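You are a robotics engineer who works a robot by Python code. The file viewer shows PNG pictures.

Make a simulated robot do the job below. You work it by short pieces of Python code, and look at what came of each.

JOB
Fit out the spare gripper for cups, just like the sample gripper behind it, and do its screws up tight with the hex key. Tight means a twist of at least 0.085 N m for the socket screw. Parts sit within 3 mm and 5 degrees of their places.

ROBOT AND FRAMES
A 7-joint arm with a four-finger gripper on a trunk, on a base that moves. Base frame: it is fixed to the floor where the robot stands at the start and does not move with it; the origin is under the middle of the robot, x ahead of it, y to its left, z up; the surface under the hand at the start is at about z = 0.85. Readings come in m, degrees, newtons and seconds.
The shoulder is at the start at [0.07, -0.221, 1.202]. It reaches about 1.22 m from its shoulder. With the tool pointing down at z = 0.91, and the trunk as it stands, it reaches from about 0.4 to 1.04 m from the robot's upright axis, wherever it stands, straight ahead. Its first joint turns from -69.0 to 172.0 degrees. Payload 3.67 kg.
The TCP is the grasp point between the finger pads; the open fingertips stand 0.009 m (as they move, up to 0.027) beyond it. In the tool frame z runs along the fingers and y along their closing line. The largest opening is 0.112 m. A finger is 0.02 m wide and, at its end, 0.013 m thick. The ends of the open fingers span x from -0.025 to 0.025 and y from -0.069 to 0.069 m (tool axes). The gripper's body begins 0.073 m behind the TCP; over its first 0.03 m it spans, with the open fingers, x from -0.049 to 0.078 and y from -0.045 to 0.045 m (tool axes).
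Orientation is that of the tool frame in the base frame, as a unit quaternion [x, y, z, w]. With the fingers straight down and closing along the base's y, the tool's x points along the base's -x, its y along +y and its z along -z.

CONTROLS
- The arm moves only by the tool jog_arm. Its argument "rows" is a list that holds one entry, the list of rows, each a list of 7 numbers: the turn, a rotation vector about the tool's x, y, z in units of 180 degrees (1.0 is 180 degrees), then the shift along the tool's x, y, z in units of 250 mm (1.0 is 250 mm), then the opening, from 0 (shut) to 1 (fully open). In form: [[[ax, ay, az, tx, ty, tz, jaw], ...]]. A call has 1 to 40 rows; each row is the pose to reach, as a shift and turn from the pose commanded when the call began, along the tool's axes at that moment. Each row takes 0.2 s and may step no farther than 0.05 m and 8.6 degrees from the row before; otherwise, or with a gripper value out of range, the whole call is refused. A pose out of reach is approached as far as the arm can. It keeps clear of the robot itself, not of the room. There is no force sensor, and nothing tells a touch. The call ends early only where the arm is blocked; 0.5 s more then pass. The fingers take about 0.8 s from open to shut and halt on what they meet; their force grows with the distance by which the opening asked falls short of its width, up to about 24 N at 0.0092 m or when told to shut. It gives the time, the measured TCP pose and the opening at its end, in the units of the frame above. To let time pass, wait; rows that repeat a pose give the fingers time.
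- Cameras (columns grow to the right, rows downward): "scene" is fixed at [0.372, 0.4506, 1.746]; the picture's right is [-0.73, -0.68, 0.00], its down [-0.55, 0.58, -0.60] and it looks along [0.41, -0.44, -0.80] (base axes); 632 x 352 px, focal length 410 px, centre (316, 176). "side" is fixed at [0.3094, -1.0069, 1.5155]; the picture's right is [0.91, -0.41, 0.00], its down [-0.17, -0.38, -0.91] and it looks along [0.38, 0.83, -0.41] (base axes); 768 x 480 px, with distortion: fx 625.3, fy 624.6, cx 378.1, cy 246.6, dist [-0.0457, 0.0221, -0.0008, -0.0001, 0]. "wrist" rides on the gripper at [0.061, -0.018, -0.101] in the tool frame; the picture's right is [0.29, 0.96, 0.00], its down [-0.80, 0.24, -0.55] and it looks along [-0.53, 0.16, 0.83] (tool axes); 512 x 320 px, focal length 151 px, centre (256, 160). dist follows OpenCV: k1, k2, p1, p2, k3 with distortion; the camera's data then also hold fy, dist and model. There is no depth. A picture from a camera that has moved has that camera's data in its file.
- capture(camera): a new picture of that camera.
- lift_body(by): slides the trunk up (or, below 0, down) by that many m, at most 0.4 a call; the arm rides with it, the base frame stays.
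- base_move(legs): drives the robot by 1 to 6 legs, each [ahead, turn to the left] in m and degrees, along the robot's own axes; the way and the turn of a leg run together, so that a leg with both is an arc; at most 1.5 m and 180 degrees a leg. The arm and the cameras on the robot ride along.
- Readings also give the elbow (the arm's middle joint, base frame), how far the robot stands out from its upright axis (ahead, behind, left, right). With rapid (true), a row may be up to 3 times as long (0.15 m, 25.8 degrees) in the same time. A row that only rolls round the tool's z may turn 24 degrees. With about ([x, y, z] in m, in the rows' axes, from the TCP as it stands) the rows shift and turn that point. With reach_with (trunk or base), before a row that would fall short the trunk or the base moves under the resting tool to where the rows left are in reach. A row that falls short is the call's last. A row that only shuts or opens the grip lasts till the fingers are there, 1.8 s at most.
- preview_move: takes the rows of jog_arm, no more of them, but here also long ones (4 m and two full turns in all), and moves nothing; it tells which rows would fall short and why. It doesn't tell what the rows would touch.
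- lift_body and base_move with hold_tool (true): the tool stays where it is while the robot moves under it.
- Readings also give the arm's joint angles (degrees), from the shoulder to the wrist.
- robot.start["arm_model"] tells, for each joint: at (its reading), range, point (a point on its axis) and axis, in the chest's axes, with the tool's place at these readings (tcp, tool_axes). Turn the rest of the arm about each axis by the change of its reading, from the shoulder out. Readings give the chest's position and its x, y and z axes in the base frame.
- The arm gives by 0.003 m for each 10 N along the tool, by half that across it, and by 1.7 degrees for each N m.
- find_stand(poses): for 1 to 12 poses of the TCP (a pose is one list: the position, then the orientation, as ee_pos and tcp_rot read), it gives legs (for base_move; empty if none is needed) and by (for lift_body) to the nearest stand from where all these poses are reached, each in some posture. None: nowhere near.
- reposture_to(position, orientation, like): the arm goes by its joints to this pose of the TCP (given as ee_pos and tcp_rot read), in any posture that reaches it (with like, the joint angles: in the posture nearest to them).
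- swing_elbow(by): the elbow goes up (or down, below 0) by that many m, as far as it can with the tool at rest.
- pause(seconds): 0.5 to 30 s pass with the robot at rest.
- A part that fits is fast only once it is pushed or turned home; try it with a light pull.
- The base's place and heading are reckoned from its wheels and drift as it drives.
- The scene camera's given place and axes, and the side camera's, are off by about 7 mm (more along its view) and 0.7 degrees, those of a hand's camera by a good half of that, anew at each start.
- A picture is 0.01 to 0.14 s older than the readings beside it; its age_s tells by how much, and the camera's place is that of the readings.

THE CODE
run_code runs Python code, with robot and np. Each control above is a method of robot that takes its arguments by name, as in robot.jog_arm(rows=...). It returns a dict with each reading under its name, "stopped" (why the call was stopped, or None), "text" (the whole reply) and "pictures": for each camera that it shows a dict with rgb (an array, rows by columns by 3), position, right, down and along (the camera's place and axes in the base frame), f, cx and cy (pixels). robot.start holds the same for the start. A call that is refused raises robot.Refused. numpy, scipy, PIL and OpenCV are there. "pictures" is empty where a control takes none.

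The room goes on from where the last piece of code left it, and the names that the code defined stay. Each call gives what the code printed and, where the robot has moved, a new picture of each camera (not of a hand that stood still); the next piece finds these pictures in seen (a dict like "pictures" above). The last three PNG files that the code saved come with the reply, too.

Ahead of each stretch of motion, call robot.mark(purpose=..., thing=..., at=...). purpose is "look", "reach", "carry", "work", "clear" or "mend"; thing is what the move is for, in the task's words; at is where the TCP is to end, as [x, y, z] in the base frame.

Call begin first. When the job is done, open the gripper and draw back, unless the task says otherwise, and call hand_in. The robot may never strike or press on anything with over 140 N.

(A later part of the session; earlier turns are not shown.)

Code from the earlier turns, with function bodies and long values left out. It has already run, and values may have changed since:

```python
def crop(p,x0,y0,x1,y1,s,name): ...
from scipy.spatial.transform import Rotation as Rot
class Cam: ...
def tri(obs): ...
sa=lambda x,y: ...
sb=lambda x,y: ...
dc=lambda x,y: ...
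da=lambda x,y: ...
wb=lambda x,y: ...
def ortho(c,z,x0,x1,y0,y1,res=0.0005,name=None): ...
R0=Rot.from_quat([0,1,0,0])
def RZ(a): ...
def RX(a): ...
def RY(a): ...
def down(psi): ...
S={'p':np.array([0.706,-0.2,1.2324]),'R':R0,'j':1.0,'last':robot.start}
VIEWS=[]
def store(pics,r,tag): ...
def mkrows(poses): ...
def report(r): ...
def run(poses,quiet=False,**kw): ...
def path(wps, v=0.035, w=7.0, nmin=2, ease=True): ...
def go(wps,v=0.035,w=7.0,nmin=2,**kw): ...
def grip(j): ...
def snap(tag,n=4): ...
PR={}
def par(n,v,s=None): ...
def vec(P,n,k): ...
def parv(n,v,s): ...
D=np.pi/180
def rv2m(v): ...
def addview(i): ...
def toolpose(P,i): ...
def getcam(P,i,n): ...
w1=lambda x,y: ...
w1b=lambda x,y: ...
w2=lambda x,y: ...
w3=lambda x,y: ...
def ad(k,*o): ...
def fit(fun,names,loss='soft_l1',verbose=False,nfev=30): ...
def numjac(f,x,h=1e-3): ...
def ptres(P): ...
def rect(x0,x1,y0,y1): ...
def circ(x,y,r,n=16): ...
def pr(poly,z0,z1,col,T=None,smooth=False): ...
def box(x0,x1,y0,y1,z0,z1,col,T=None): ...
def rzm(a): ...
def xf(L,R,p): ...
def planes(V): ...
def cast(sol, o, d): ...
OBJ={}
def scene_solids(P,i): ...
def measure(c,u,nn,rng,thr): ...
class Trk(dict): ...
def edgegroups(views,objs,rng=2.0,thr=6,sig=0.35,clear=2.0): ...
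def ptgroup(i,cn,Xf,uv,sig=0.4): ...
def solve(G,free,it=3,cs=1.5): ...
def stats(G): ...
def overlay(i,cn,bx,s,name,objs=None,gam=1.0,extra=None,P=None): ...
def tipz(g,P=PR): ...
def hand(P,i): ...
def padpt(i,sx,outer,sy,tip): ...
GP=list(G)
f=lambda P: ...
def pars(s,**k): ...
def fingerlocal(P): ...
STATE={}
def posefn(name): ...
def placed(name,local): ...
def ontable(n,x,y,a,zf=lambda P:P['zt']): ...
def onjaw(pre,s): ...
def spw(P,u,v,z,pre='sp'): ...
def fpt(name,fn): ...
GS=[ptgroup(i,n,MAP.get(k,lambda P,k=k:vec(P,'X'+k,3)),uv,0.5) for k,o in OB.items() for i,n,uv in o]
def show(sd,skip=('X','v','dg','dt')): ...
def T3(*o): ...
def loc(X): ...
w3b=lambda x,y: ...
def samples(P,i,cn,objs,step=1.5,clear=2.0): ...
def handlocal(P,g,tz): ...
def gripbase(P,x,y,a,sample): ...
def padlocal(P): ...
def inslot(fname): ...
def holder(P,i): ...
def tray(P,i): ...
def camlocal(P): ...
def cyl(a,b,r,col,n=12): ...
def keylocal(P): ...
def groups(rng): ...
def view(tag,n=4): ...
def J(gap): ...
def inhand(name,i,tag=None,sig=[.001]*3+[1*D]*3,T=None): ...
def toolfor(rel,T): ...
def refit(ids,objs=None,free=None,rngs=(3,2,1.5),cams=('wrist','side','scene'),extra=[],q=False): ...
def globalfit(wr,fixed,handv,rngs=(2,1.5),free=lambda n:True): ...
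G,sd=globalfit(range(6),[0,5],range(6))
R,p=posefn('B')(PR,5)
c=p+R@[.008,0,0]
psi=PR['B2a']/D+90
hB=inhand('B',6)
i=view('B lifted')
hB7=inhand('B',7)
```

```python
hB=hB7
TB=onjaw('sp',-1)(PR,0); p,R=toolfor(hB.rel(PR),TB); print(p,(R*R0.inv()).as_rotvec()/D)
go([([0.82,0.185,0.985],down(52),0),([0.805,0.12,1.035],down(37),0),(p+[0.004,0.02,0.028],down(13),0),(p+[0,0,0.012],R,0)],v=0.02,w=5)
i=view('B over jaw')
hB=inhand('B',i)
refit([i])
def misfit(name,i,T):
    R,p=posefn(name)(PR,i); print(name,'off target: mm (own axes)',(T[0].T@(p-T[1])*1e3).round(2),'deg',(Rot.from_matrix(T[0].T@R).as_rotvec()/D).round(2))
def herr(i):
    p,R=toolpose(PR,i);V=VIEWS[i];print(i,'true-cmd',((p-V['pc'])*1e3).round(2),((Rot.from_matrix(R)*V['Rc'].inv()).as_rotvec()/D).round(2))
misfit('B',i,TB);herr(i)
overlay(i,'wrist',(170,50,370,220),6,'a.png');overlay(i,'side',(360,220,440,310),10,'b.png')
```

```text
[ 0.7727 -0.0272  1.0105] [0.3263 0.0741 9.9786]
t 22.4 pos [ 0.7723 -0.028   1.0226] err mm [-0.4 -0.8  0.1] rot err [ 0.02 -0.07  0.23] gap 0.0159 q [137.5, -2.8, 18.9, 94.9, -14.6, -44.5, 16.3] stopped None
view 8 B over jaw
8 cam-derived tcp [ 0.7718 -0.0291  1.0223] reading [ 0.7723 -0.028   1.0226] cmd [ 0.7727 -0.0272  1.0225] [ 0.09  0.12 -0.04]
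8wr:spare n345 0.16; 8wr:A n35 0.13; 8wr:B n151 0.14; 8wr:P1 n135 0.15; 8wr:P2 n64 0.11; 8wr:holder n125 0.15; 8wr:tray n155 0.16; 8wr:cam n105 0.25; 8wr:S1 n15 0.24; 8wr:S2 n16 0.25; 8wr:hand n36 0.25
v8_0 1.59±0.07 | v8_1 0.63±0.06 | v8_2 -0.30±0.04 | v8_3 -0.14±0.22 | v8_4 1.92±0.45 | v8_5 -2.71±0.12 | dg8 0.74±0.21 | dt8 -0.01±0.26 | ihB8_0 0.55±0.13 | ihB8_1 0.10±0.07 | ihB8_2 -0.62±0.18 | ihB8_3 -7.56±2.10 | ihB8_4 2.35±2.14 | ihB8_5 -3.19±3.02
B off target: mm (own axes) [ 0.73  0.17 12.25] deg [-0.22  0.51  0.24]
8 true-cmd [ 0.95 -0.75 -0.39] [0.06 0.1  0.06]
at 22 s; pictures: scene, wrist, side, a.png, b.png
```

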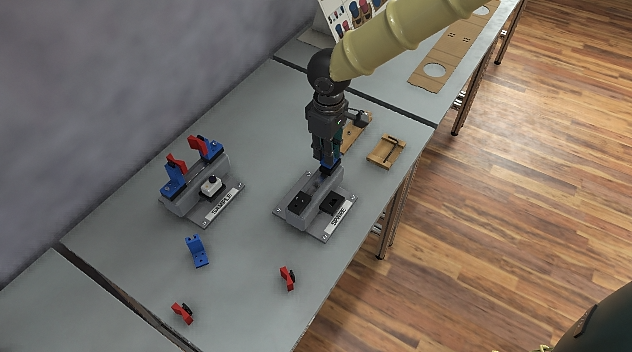

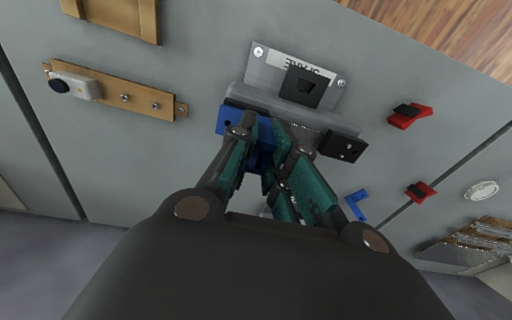

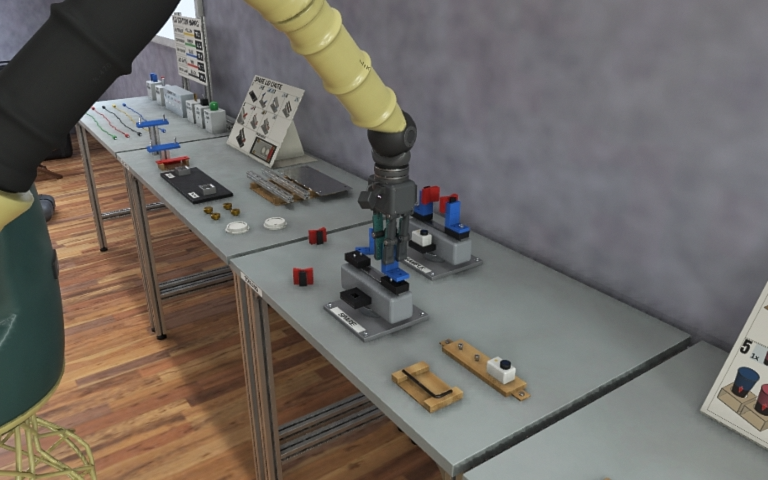

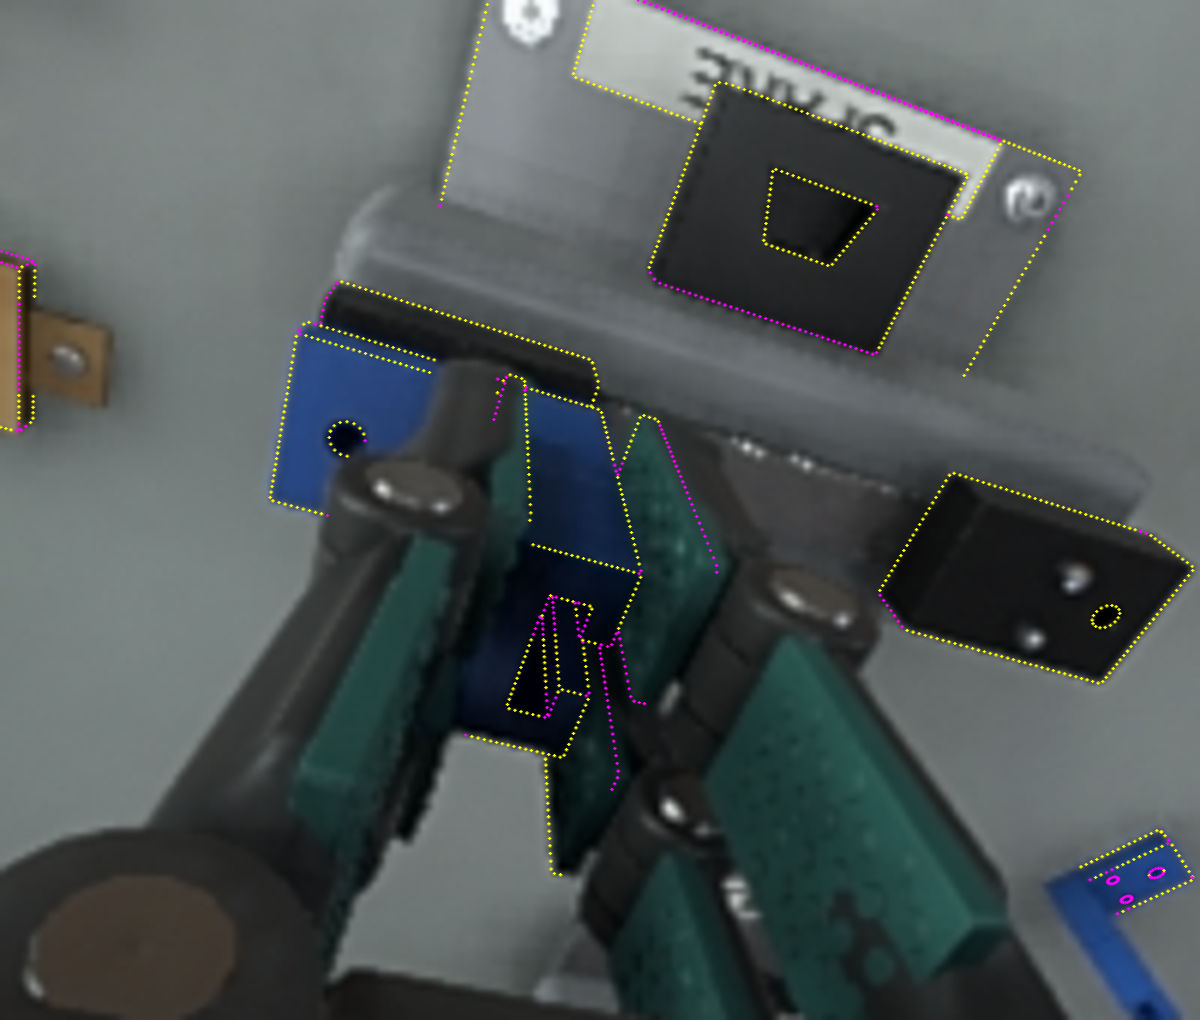

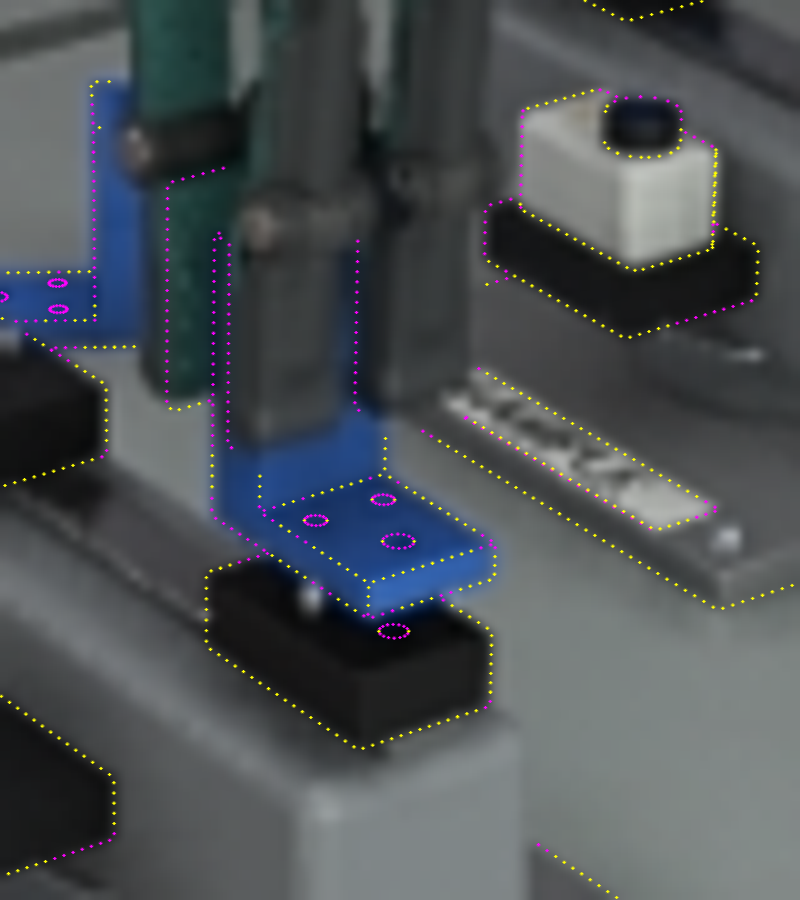

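```python
def corrected(name,i,T,pt=(0,0,0),k=0.6):
    R,p=posefn(name)(PR,i); V=VIEWS[i]; dR=Rot.from_rotvec(Rot.from_matrix(T[0]@R.T).as_rotvec()*k)
    a=p+R@np.array(pt); b=T[1]+T[0]@np.array(pt)
    return b+dR.apply(V['pc']-a),dR*V['Rc']
p,R=corrected('B',8,TB,(.025,0,0))
go([(p+[0,0,.008],R,0),(p+[0,0,-.0005],R,0)],v=0.003)
i=view('B on jaw')
hB=inhand('B',i);refit([i],q=True);misfit('B',i,TB);herr(i)
overlay(i,'wrist',(170,50,370,220),6,'a.png');overlay(i,'side',(360,220,440,310),10,'b.png')
```

```text
t 24.0 pos [ 0.7727 -0.0258  1.0117] err mm [0.5 0.4 1.8] rot err [-0.02 -0.15 -0.08] gap 0.0159 q [136.9, -3.6, 18.4, 95.2, -14.6, -43.2, 17.0] stopped None
view 9 B on jaw
9 cam-derived tcp [ 0.7737 -0.0271  1.0098] reading [ 0.7727 -0.0258  1.0117] cmd [ 0.7722 -0.0262  1.0099] [-0.07  0.13 -0.24]
B off target: mm (own axes) [0.18 0.13 0.93] deg [ 0.24  0.05 -0.4 ]
9 true-cmd [ 0.77 -0.85  0.94] [-0.06 -0.03 -0.25]
at 24 s; pictures: scene, wrist, side, a.png, b.png
```

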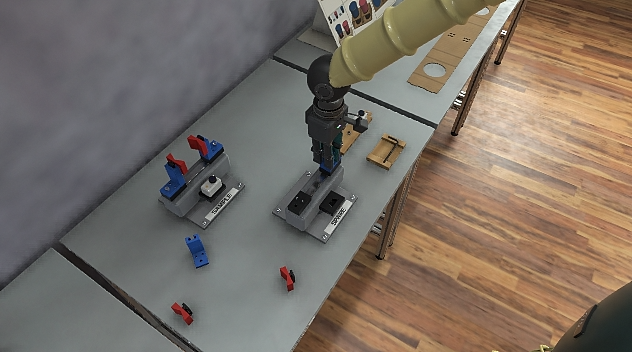

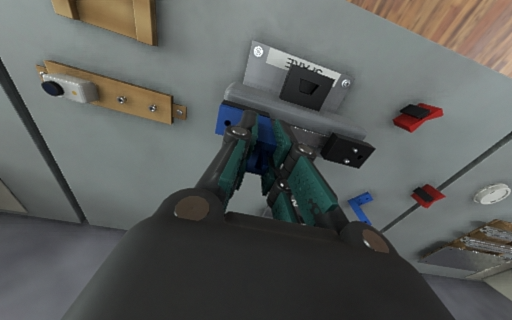

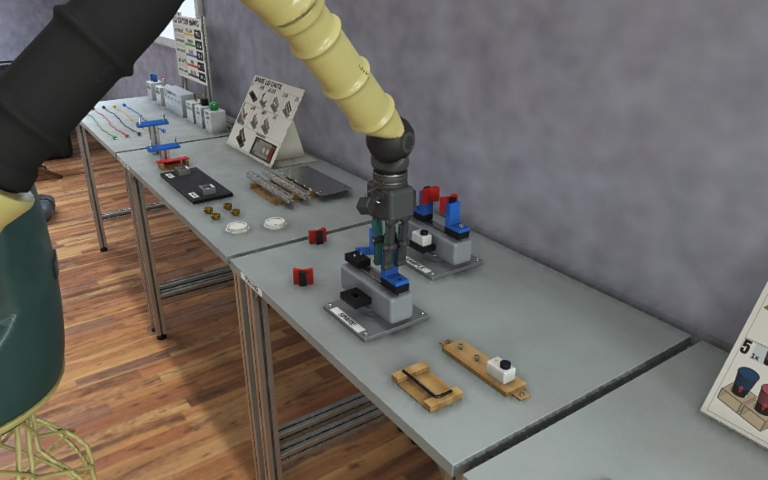

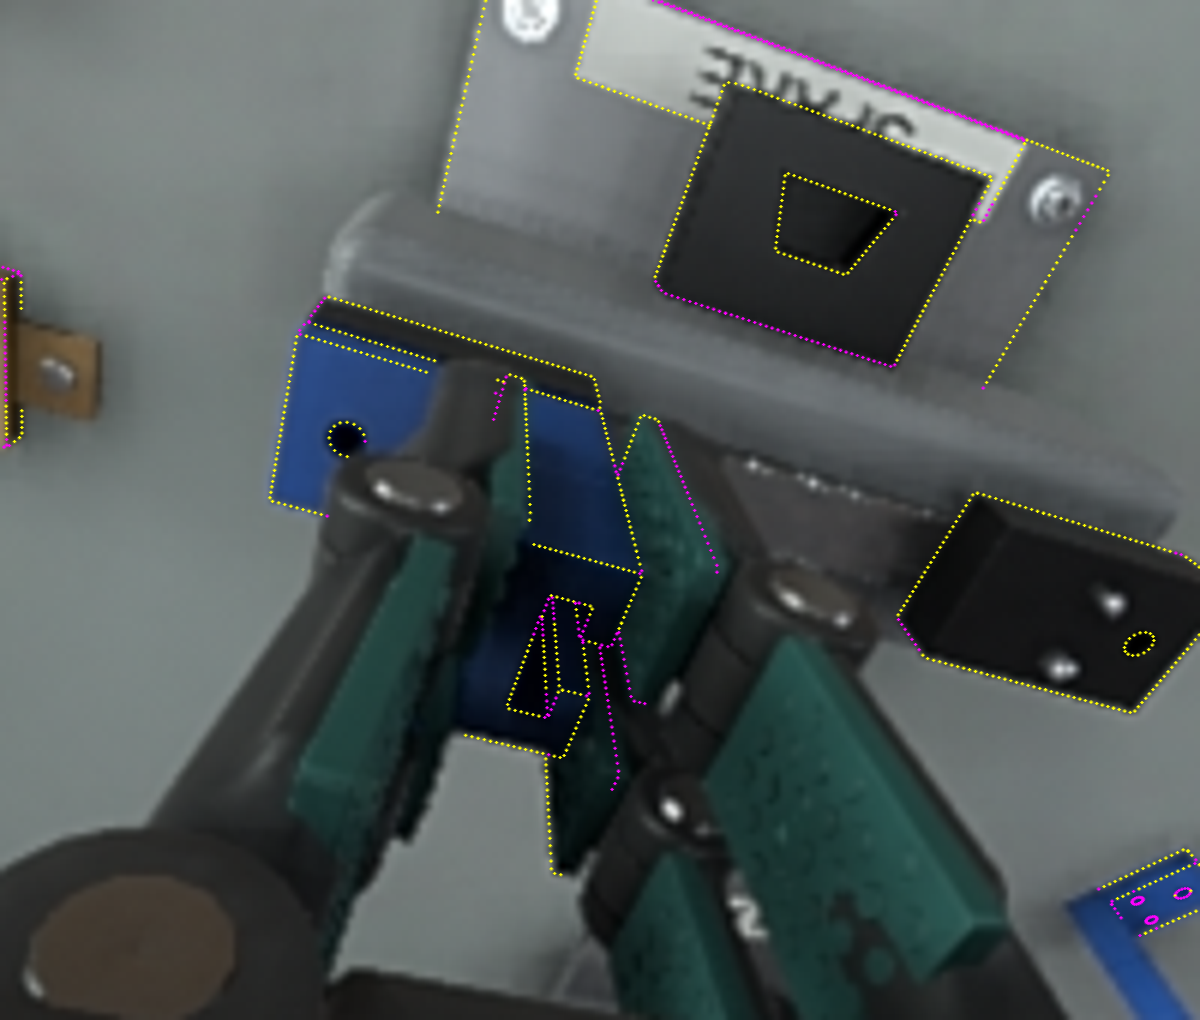

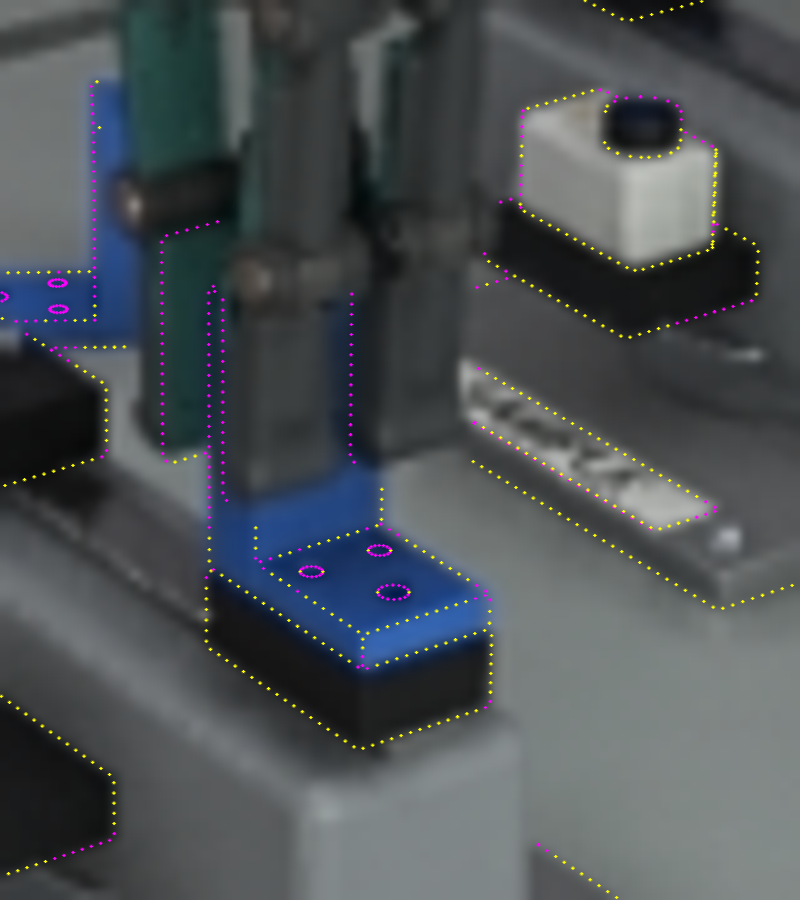

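```python
robot.mark(purpose='work',thing='blue finger: press home on its pins',at=list(S['p']+[0,0,-.003]))
go([(S['p']+[0,0,-.003],None,0)],v=0.002)
i=view('B pressed')
hB=inhand('B',i);refit([i],q=True);misfit('B',i,TB);herr(i);print(hB.rel(PR)[1])
```

```text
t 24.8 pos [ 0.7724 -0.0254  1.0116] err mm [0.2 0.8 4.7] rot err [-0.03 -0.03 -0.08] gap 0.0159 q [136.8, -3.6, 18.4, 95.1, -14.6, -43.3, 17.0] stopped None
view 10 B pressed
10 cam-derived tcp [ 0.7735 -0.0268  1.0097] reading [ 0.7724 -0.0254  1.0116] cmd [ 0.7722 -0.0262  1.0069] [-0.1   0.06 -0.24]
B off target: mm (own axes) [-0.26 -0.23  0.12] deg [ 0.02 -0.01 -0.28]
10 true-cmd [ 0.5  -0.4   3.25] [-0.1   0.1  -0.25]
[0.0011 0.0078 0.052 ]
at 25 s; pictures: scene, wrist, side
```

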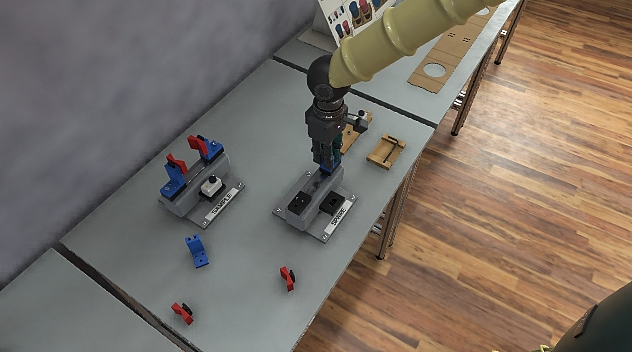

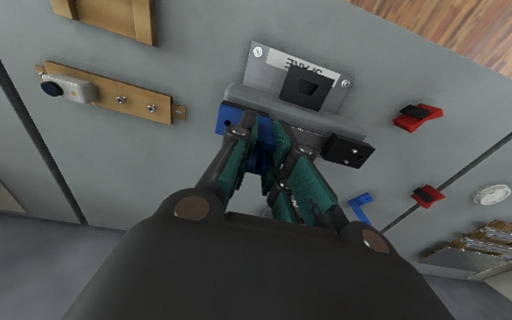

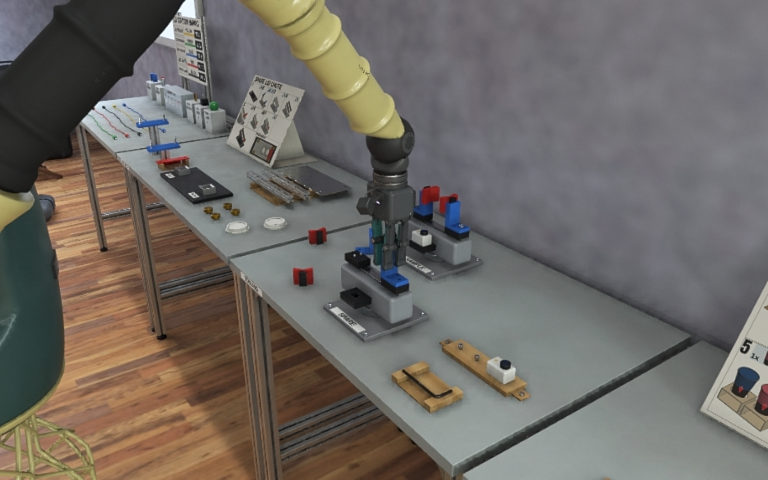

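```python
robot.mark(purpose='clear',thing='blue finger on the right jaw',at=list(S['p']+[0,0,.055]))
p0=S['p'].copy()
run([(p0+[0,0,.002],S['R'],0.0),(p0+[0,0,.003],S['R'],0.3),(p0+[0,0,.003],S['R'],0.3)],quiet=True)
R,p=posefn('A')(PR,5); c=p+R@[.008,0,0]; psi=PR['Aa']/D-90; print(c,psi)
robot.mark(purpose='reach',thing='second blue finger',at=[c[0],c[1],0.902])
go([(p0+[0,0,.045],None,0.32),(p0+[.015,.05,.062],down(18),0.35),([0.85,0.23,1.03],down(56),0.35),([c[0],c[1],0.95],down(psi),0.35)],v=0.035)
STATE['B'].append((len(VIEWS),onjaw('sp',-1)))
i=view('above A')
refit([i],free=lambda n:n in('Ax','Ay','Aa'),q=True);herr(i);print(PR['Ax'],PR['Ay'],PR['Aa']/D)
overlay(i,'wrist',(170,50,370,220),6,'a.png');overlay(i,'side',(360,220,440,310),10,'b.png')
```

```text
[0.882  0.3065 0.85  ] 67.66975250411645
t 29.3 pos [0.8823 0.3065 0.9501] err mm [0.3 0.  0.1] rot err [-0.19 -0.13 -0.  ] gap 0.039 q [104.9, -22.6, 38.8, 38.1, -34.0, -71.6, -23.7] stopped None
view 11 above A
11 cam-derived tcp [0.8825 0.3047 0.9491] reading [0.8823 0.3065 0.9501] cmd [0.882  0.3065 0.95  ] [0.09 0.06 0.03]
11 true-cmd [-0.13  0.18  0.23] [-0.24 -0.19 -0.27]
0.8891784290434508 0.302714620701697 157.19804143791083
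at 29 s; pictures: scene, wrist, side, a.png, b.png
```

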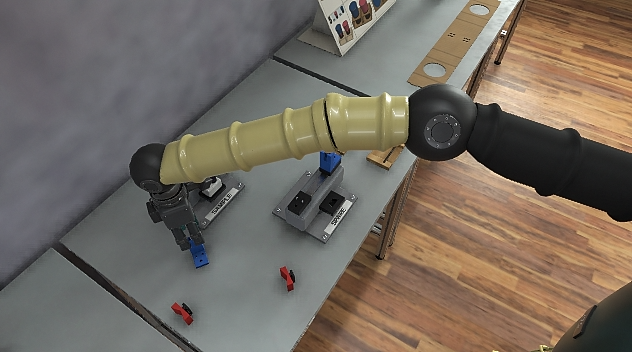

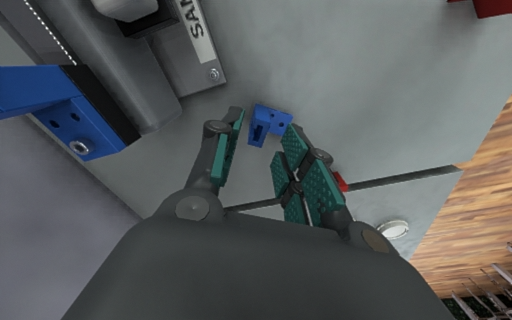

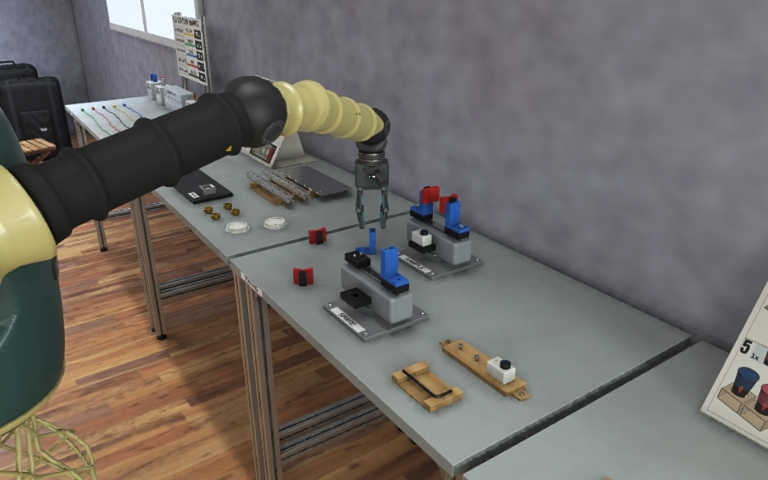

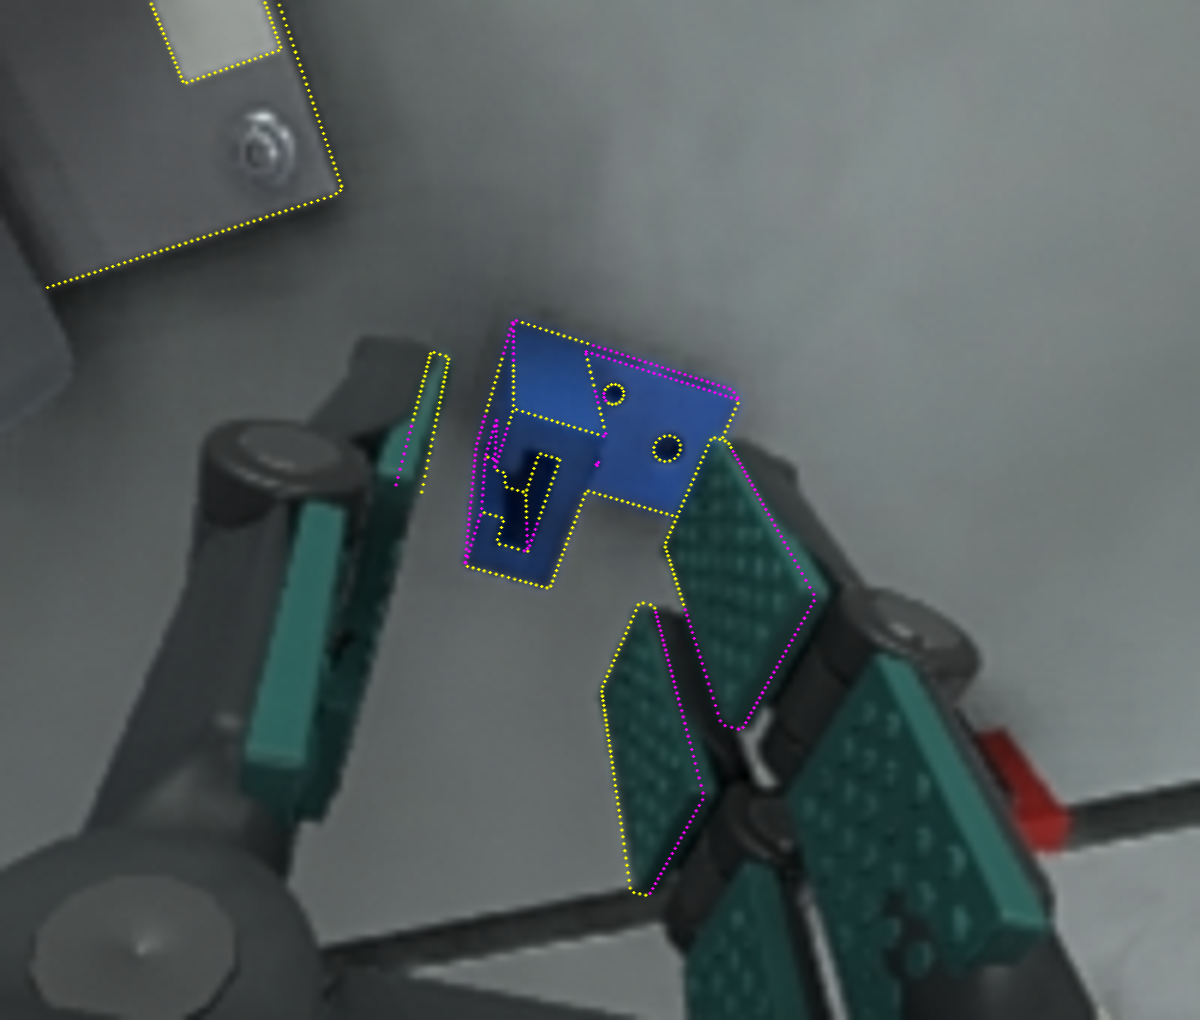

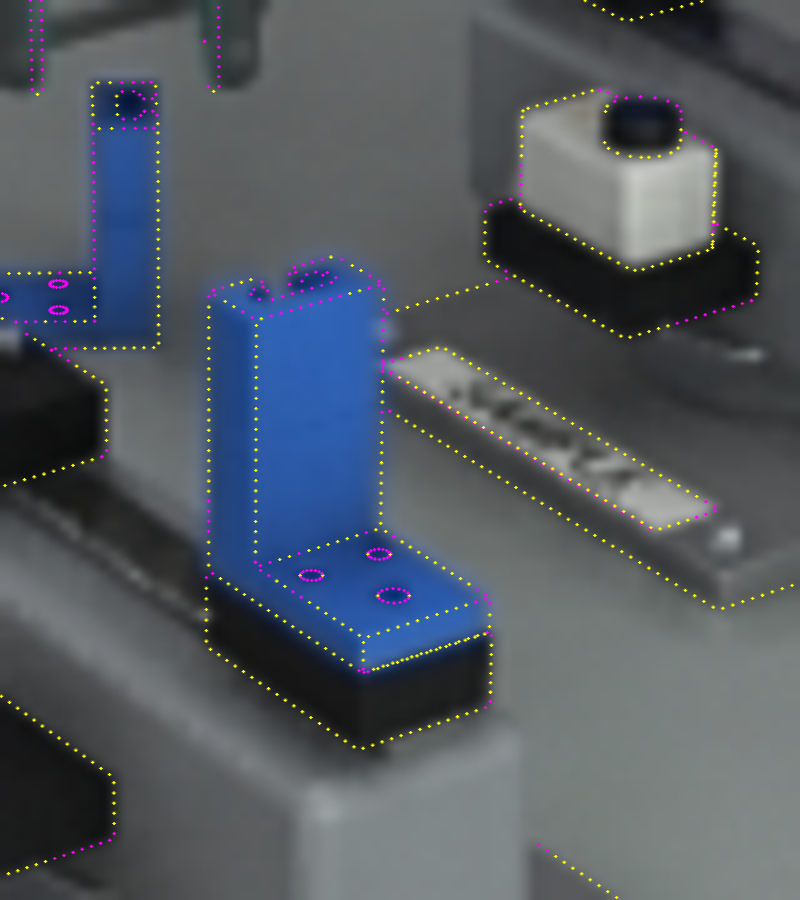

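```python
overlay(11,'wrist',(40,105,140,175),12,'a.png',['saL'],extra=[spw(PR,0,PR['hv'],PR['jz']+z,'sa') for z in(.008,.013)])
R,p=posefn('A')(PR,5); c=p+R@[.008,0,0]; psi=PR['Aa']/D-90+.2
go([([c[0],c[1],0.902],down(psi),0.3)],v=0.015,quiet=True)
run([(S['p'],S['R'],0.0)]*3)
pA=S['p'].copy()
i=view('A gripped',2)
hA=inhand('A',i);refit([i],cams=('wrist',),q=True);print(hA.rel(PR)[1])
TA=onjaw('sp',1)(PR,0); p,R=toolfor(hA.rel(PR),TA); print(p,(R*R0.inv()).as_rotvec()/D)
robot.mark(purpose='carry',thing='second blue finger',at=list(p))
r=go([(pA+[0,0,.02],None,0),([0.865,0.275,0.985],down(60),0)],v=0.015,w=5)
if r['finger_gap']>0.012:
    go([([0.80,0.16,1.04],down(32),0),(p+[0.004,0.012,0.028],down(12),0),(p+[0,0,0.012],R,0)],v=0.022,w=5)
    i=view('A over jaw'); hA=inhand('A',i); refit([i],q=True); misfit('A',i,TA);herr(i)
    overlay(i,'wrist',(170,50,370,220),6,'b.png');overlay(i,'side',(330,200,410,290),10,'c.png')
```

```text
t 32.0 pos [0.8824 0.3063 0.9008] err mm [ 0.6  0.5 -1.2] rot err [-0.13  0.19 -0.14] gap 0.016 q [101.6, -23.1, 37.0, 37.2, -34.3, -69.4, -23.4] stopped None
view 12 A gripped
12 cam-derived tcp [0.8822 0.3043 0.9005] reading [0.8824 0.3063 0.9008] cmd [0.8818 0.3058 0.902 ] [-0.19 -0.1   0.08]
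[-0.0007 -0.0078  0.0524]
[0.7546 0.0688 1.0105] [0.04   0.1995 9.7896]
t 34.2 pos [0.865 0.275 0.986] err mm [0. 0. 1.] rot err [-0.06  0.1   0.1 ] gap 0.016 q [111.7, -18.0, 39.8, 49.9, -33.1, -68.2, -14.3] stopped None
t 37.3 pos [0.7552 0.0692 1.0215] err mm [ 0.6  0.4 -1. ] rot err [-0.14 -0.21 -0.03] gap 0.016 q [135.0, -4.8, 28.5, 92.4, -22.8, -47.4, 30.2] stopped None
view 13 A over jaw
13 cam-derived tcp [0.754  0.0685 1.0212] reading [0.7552 0.0692 1.0215] cmd [0.7546 0.0688 1.0225] [-0.05  0.24 -0.12]
A off target: mm (own axes) [-0.75  0.1  12.22] deg [ 0.45  0.03 -0.97]
13 true-cmd [ 0.69 -0.32  0.13] [-0.14  0.04 -0.24]
at 37 s; pictures: scene, wrist, side, a.png, b.png, c.png
```

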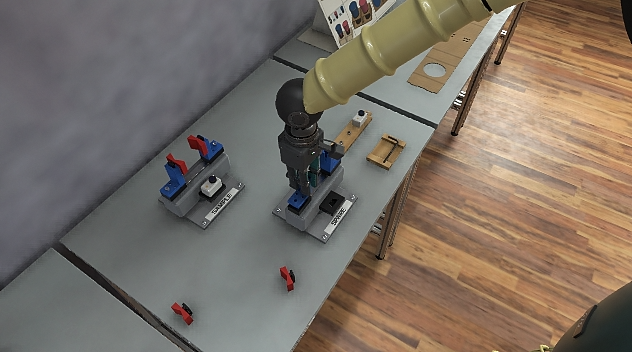

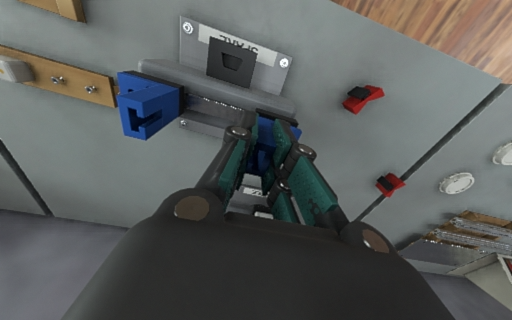

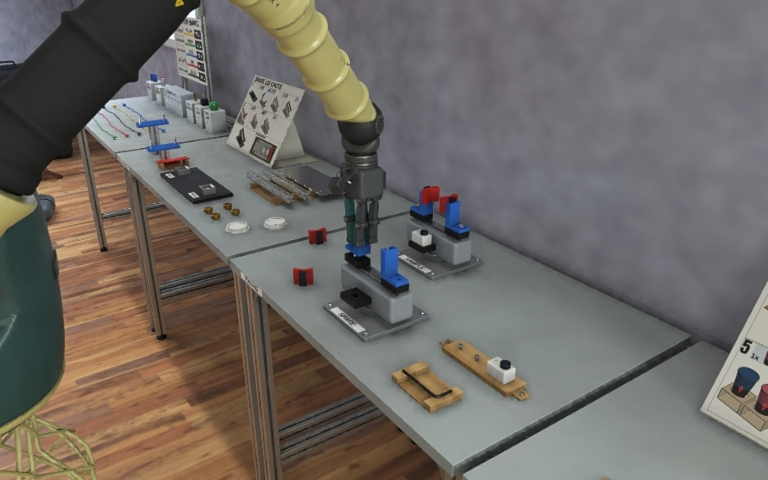

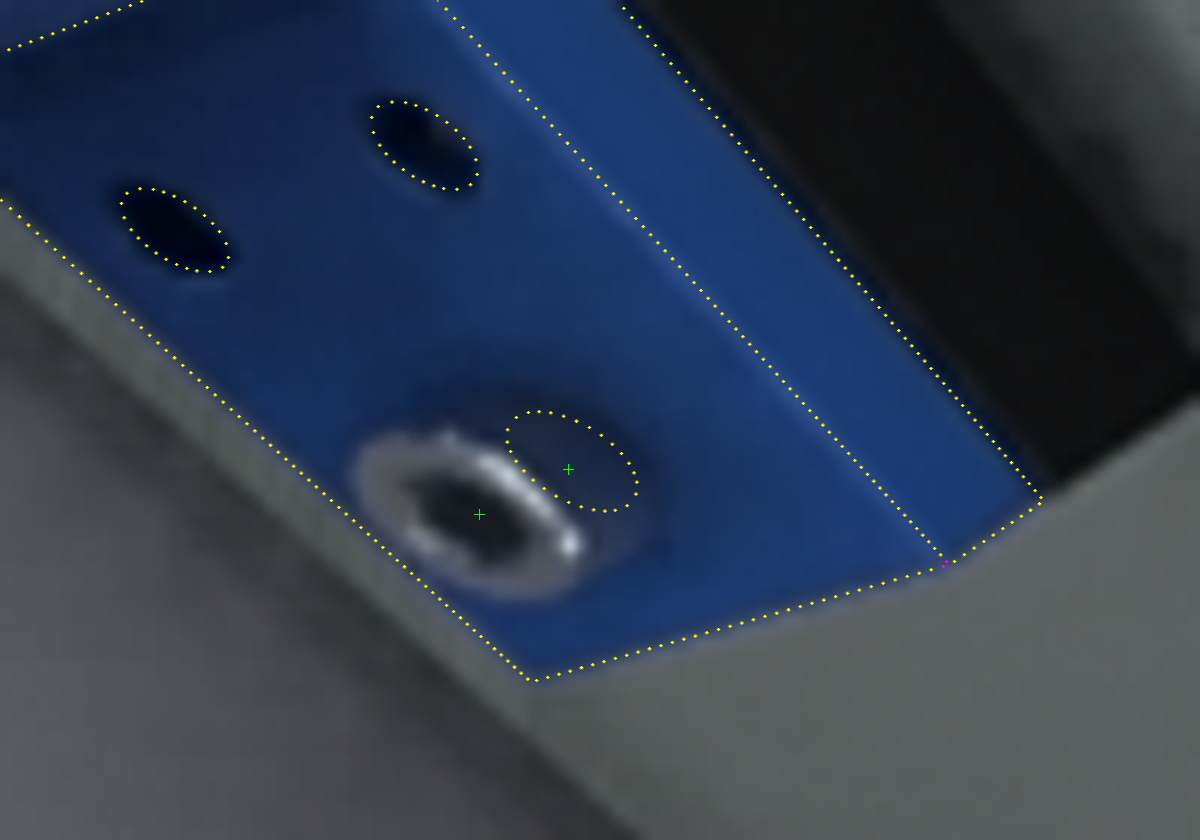

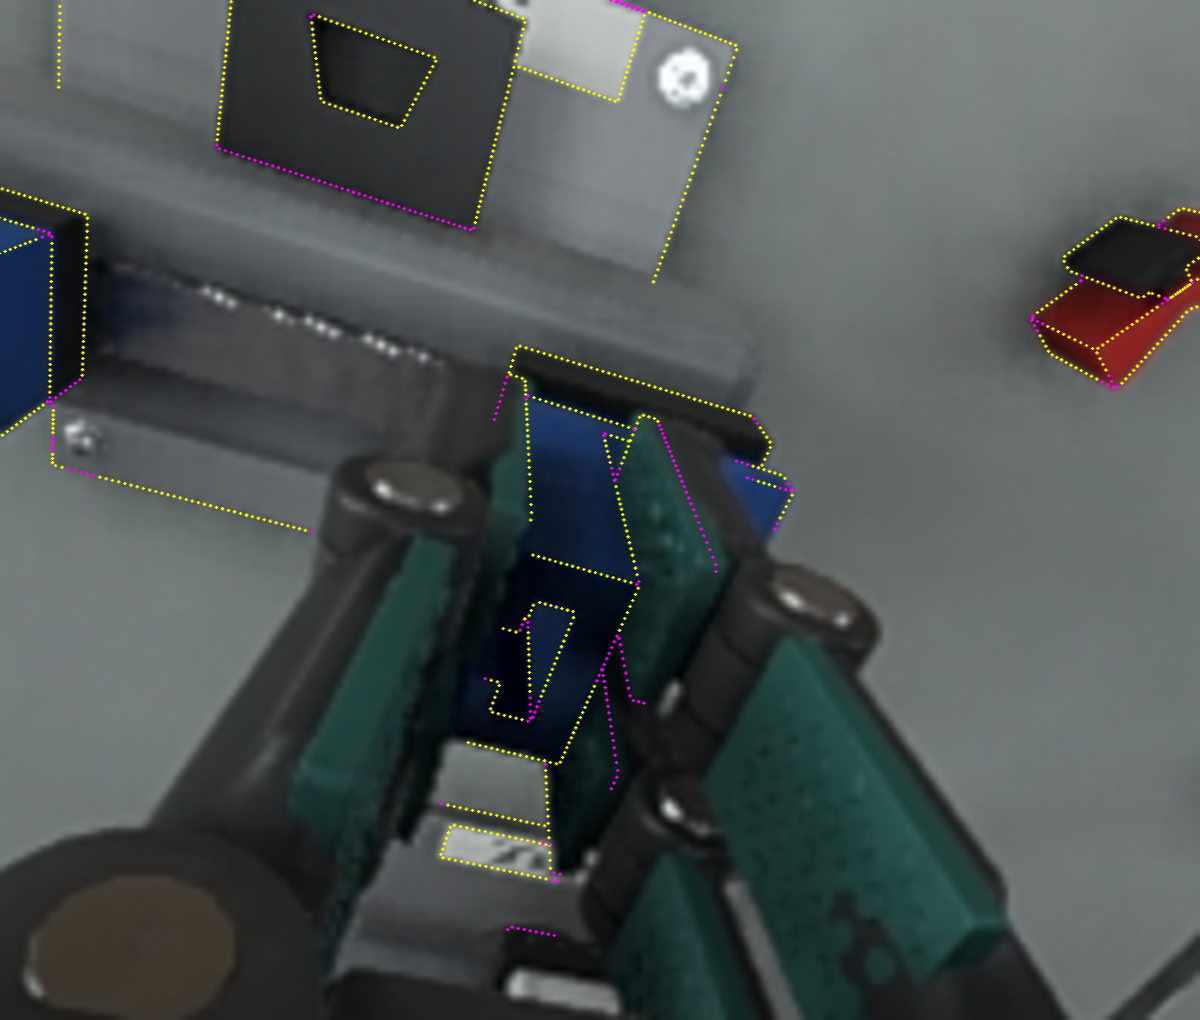

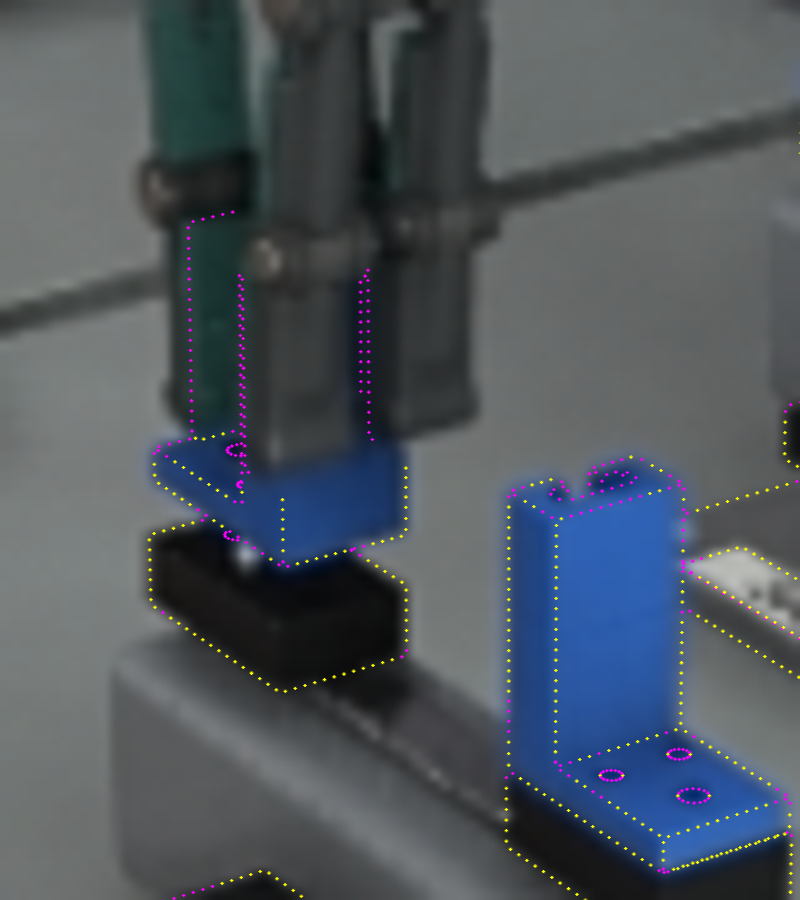

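```python
p,R=corrected('A',13,TA,(.025,0,0),k=0.5)
go([(p+[0,0,.008],R,0),(p+[0,0,-.003],R,0)],v=0.003)
i=view('A on jaw')
hA=inhand('A',i);refit([i],q=True);misfit('A',i,TA);herr(i)
overlay(i,'wrist',(100,50,370,220),4.5,'a.png');overlay(i,'side',(330,200,410,290),10,'b.png')
```

```text
t 39.0 pos [0.7545 0.07   1.0101] err mm [0.4 0.5 2.9] rot err [ 0.03  0.14 -0.06] gap 0.016 q [134.1, -5.1, 28.3, 92.4, -23.0, -46.5, 29.9] stopped None
view 14 A on jaw
14 cam-derived tcp [0.7553 0.0687 1.0103] reading [0.7545 0.07   1.0101] cmd [0.7541 0.0695 1.0072] [-0.18  0.07 -0.07]
A off target: mm (own axes) [ 0.1  -0.06 -0.17] deg [ 0.38 -0.2  -0.28]
14 true-cmd [ 1.04 -0.36  3.  ] [-0.07  0.28 -0.19]
at 39 s; pictures: scene, wrist, side, a.png, b.png
```

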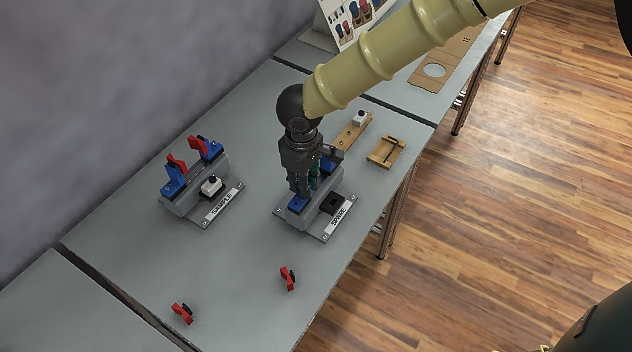

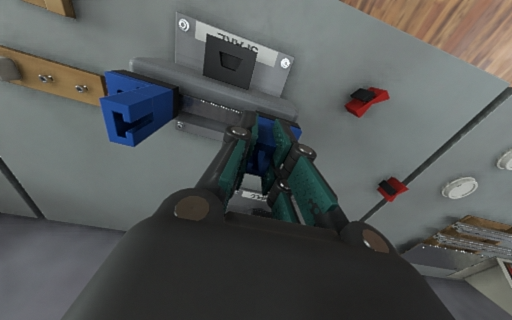

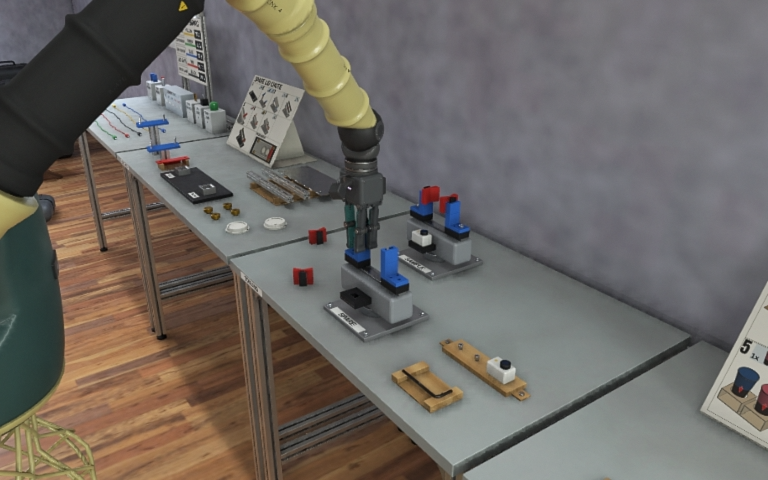

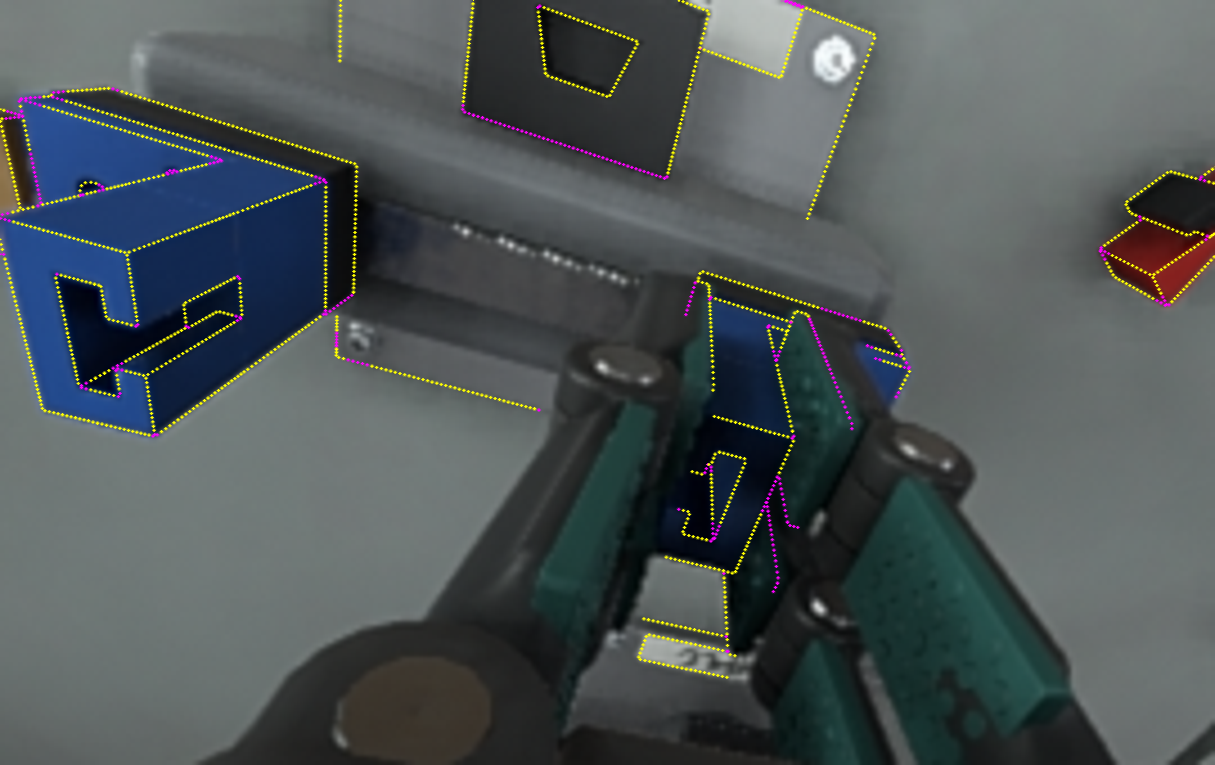

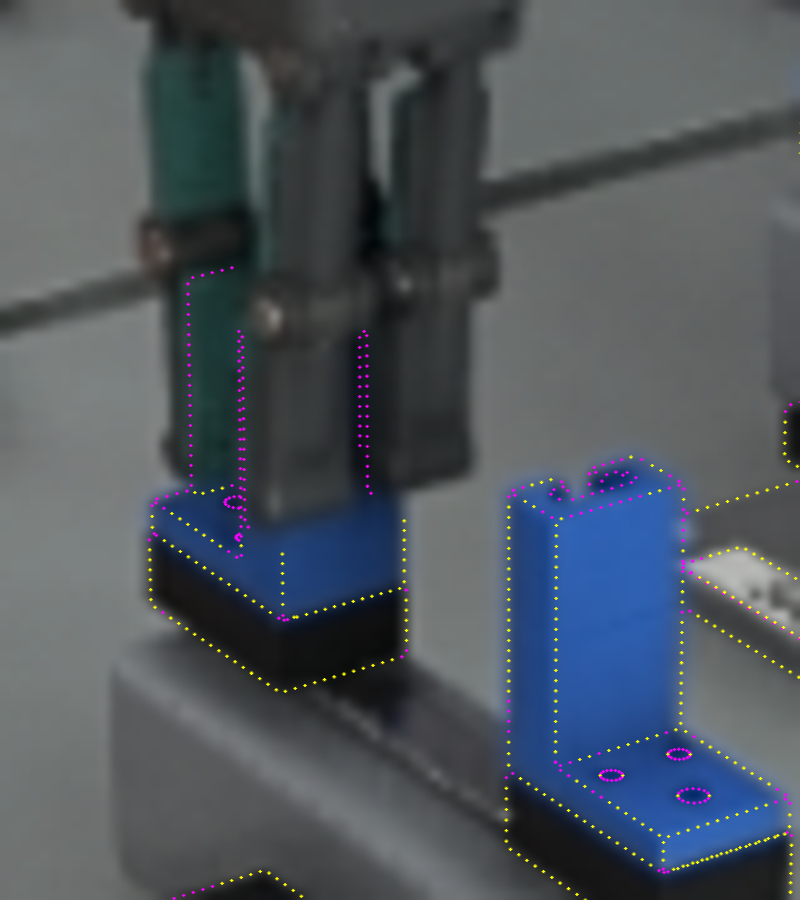

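```python
robot.mark(purpose='clear',thing='blue finger on the left jaw',at=list(S['p']+[0,0,.06]))
p0=S['p'].copy()
run([(p0+[0,0,.002],S['R'],0.0),(p0+[0,0,.003],S['R'],0.3),(p0+[0,0,.003],S['R'],0.3)],quiet=True)
STATE['A'].append((len(VIEWS),onjaw('sp',1)))
s1=spw(PR,PR['su'],PR['sv1'],PR['sz']); Rg=down(-30); pg=s1-Rg.apply([.015,0,0])+[0,0,.0274-.007]; print(s1,pg,tipz(.009),tipz(.025))
robot.mark(purpose='reach',thing='first socket screw',at=list(pg))
go([(p0+[0,0,.048],None,0.3),(p0+[.03,-.06,.06],down(0),0.28),([0.84,-0.14,1.02],down(-22),0.25),(pg+[0,0,.022],Rg,0.22)],v=0.035)
i=view('above screw 1')
refit([i],q=True);herr(i)
overlay(i,'wrist',(170,50,370,220),6,'a.png');overlay(i,'wrist',(0,0,300,160),4,'b.png')
```

```text
[ 0.849  -0.1764  0.8694] [ 0.862  -0.1839  0.8898] 0.027426343001564726 0.027838826746536087
t 43.1 pos [ 0.8621 -0.1831  0.9117] err mm [ 0.1  0.8 -0.1] rot err [-0.05  0.25  0.09] gap 0.0247 q [123.9, 5.2, 10.7, 83.2, -17.5, -42.9, 44.5] stopped None
view 15 above screw 1
15 cam-derived tcp [ 0.8625 -0.1835  0.9112] reading [ 0.8621 -0.1831  0.9117] cmd [ 0.862  -0.1839  0.9118] [-0.06 -0.07  0.07]
15 true-cmd [-0.04  0.61 -0.04] [-0.25  0.22  0.21]
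at 43 s; pictures: scene, wrist, side, a.png, b.png
```

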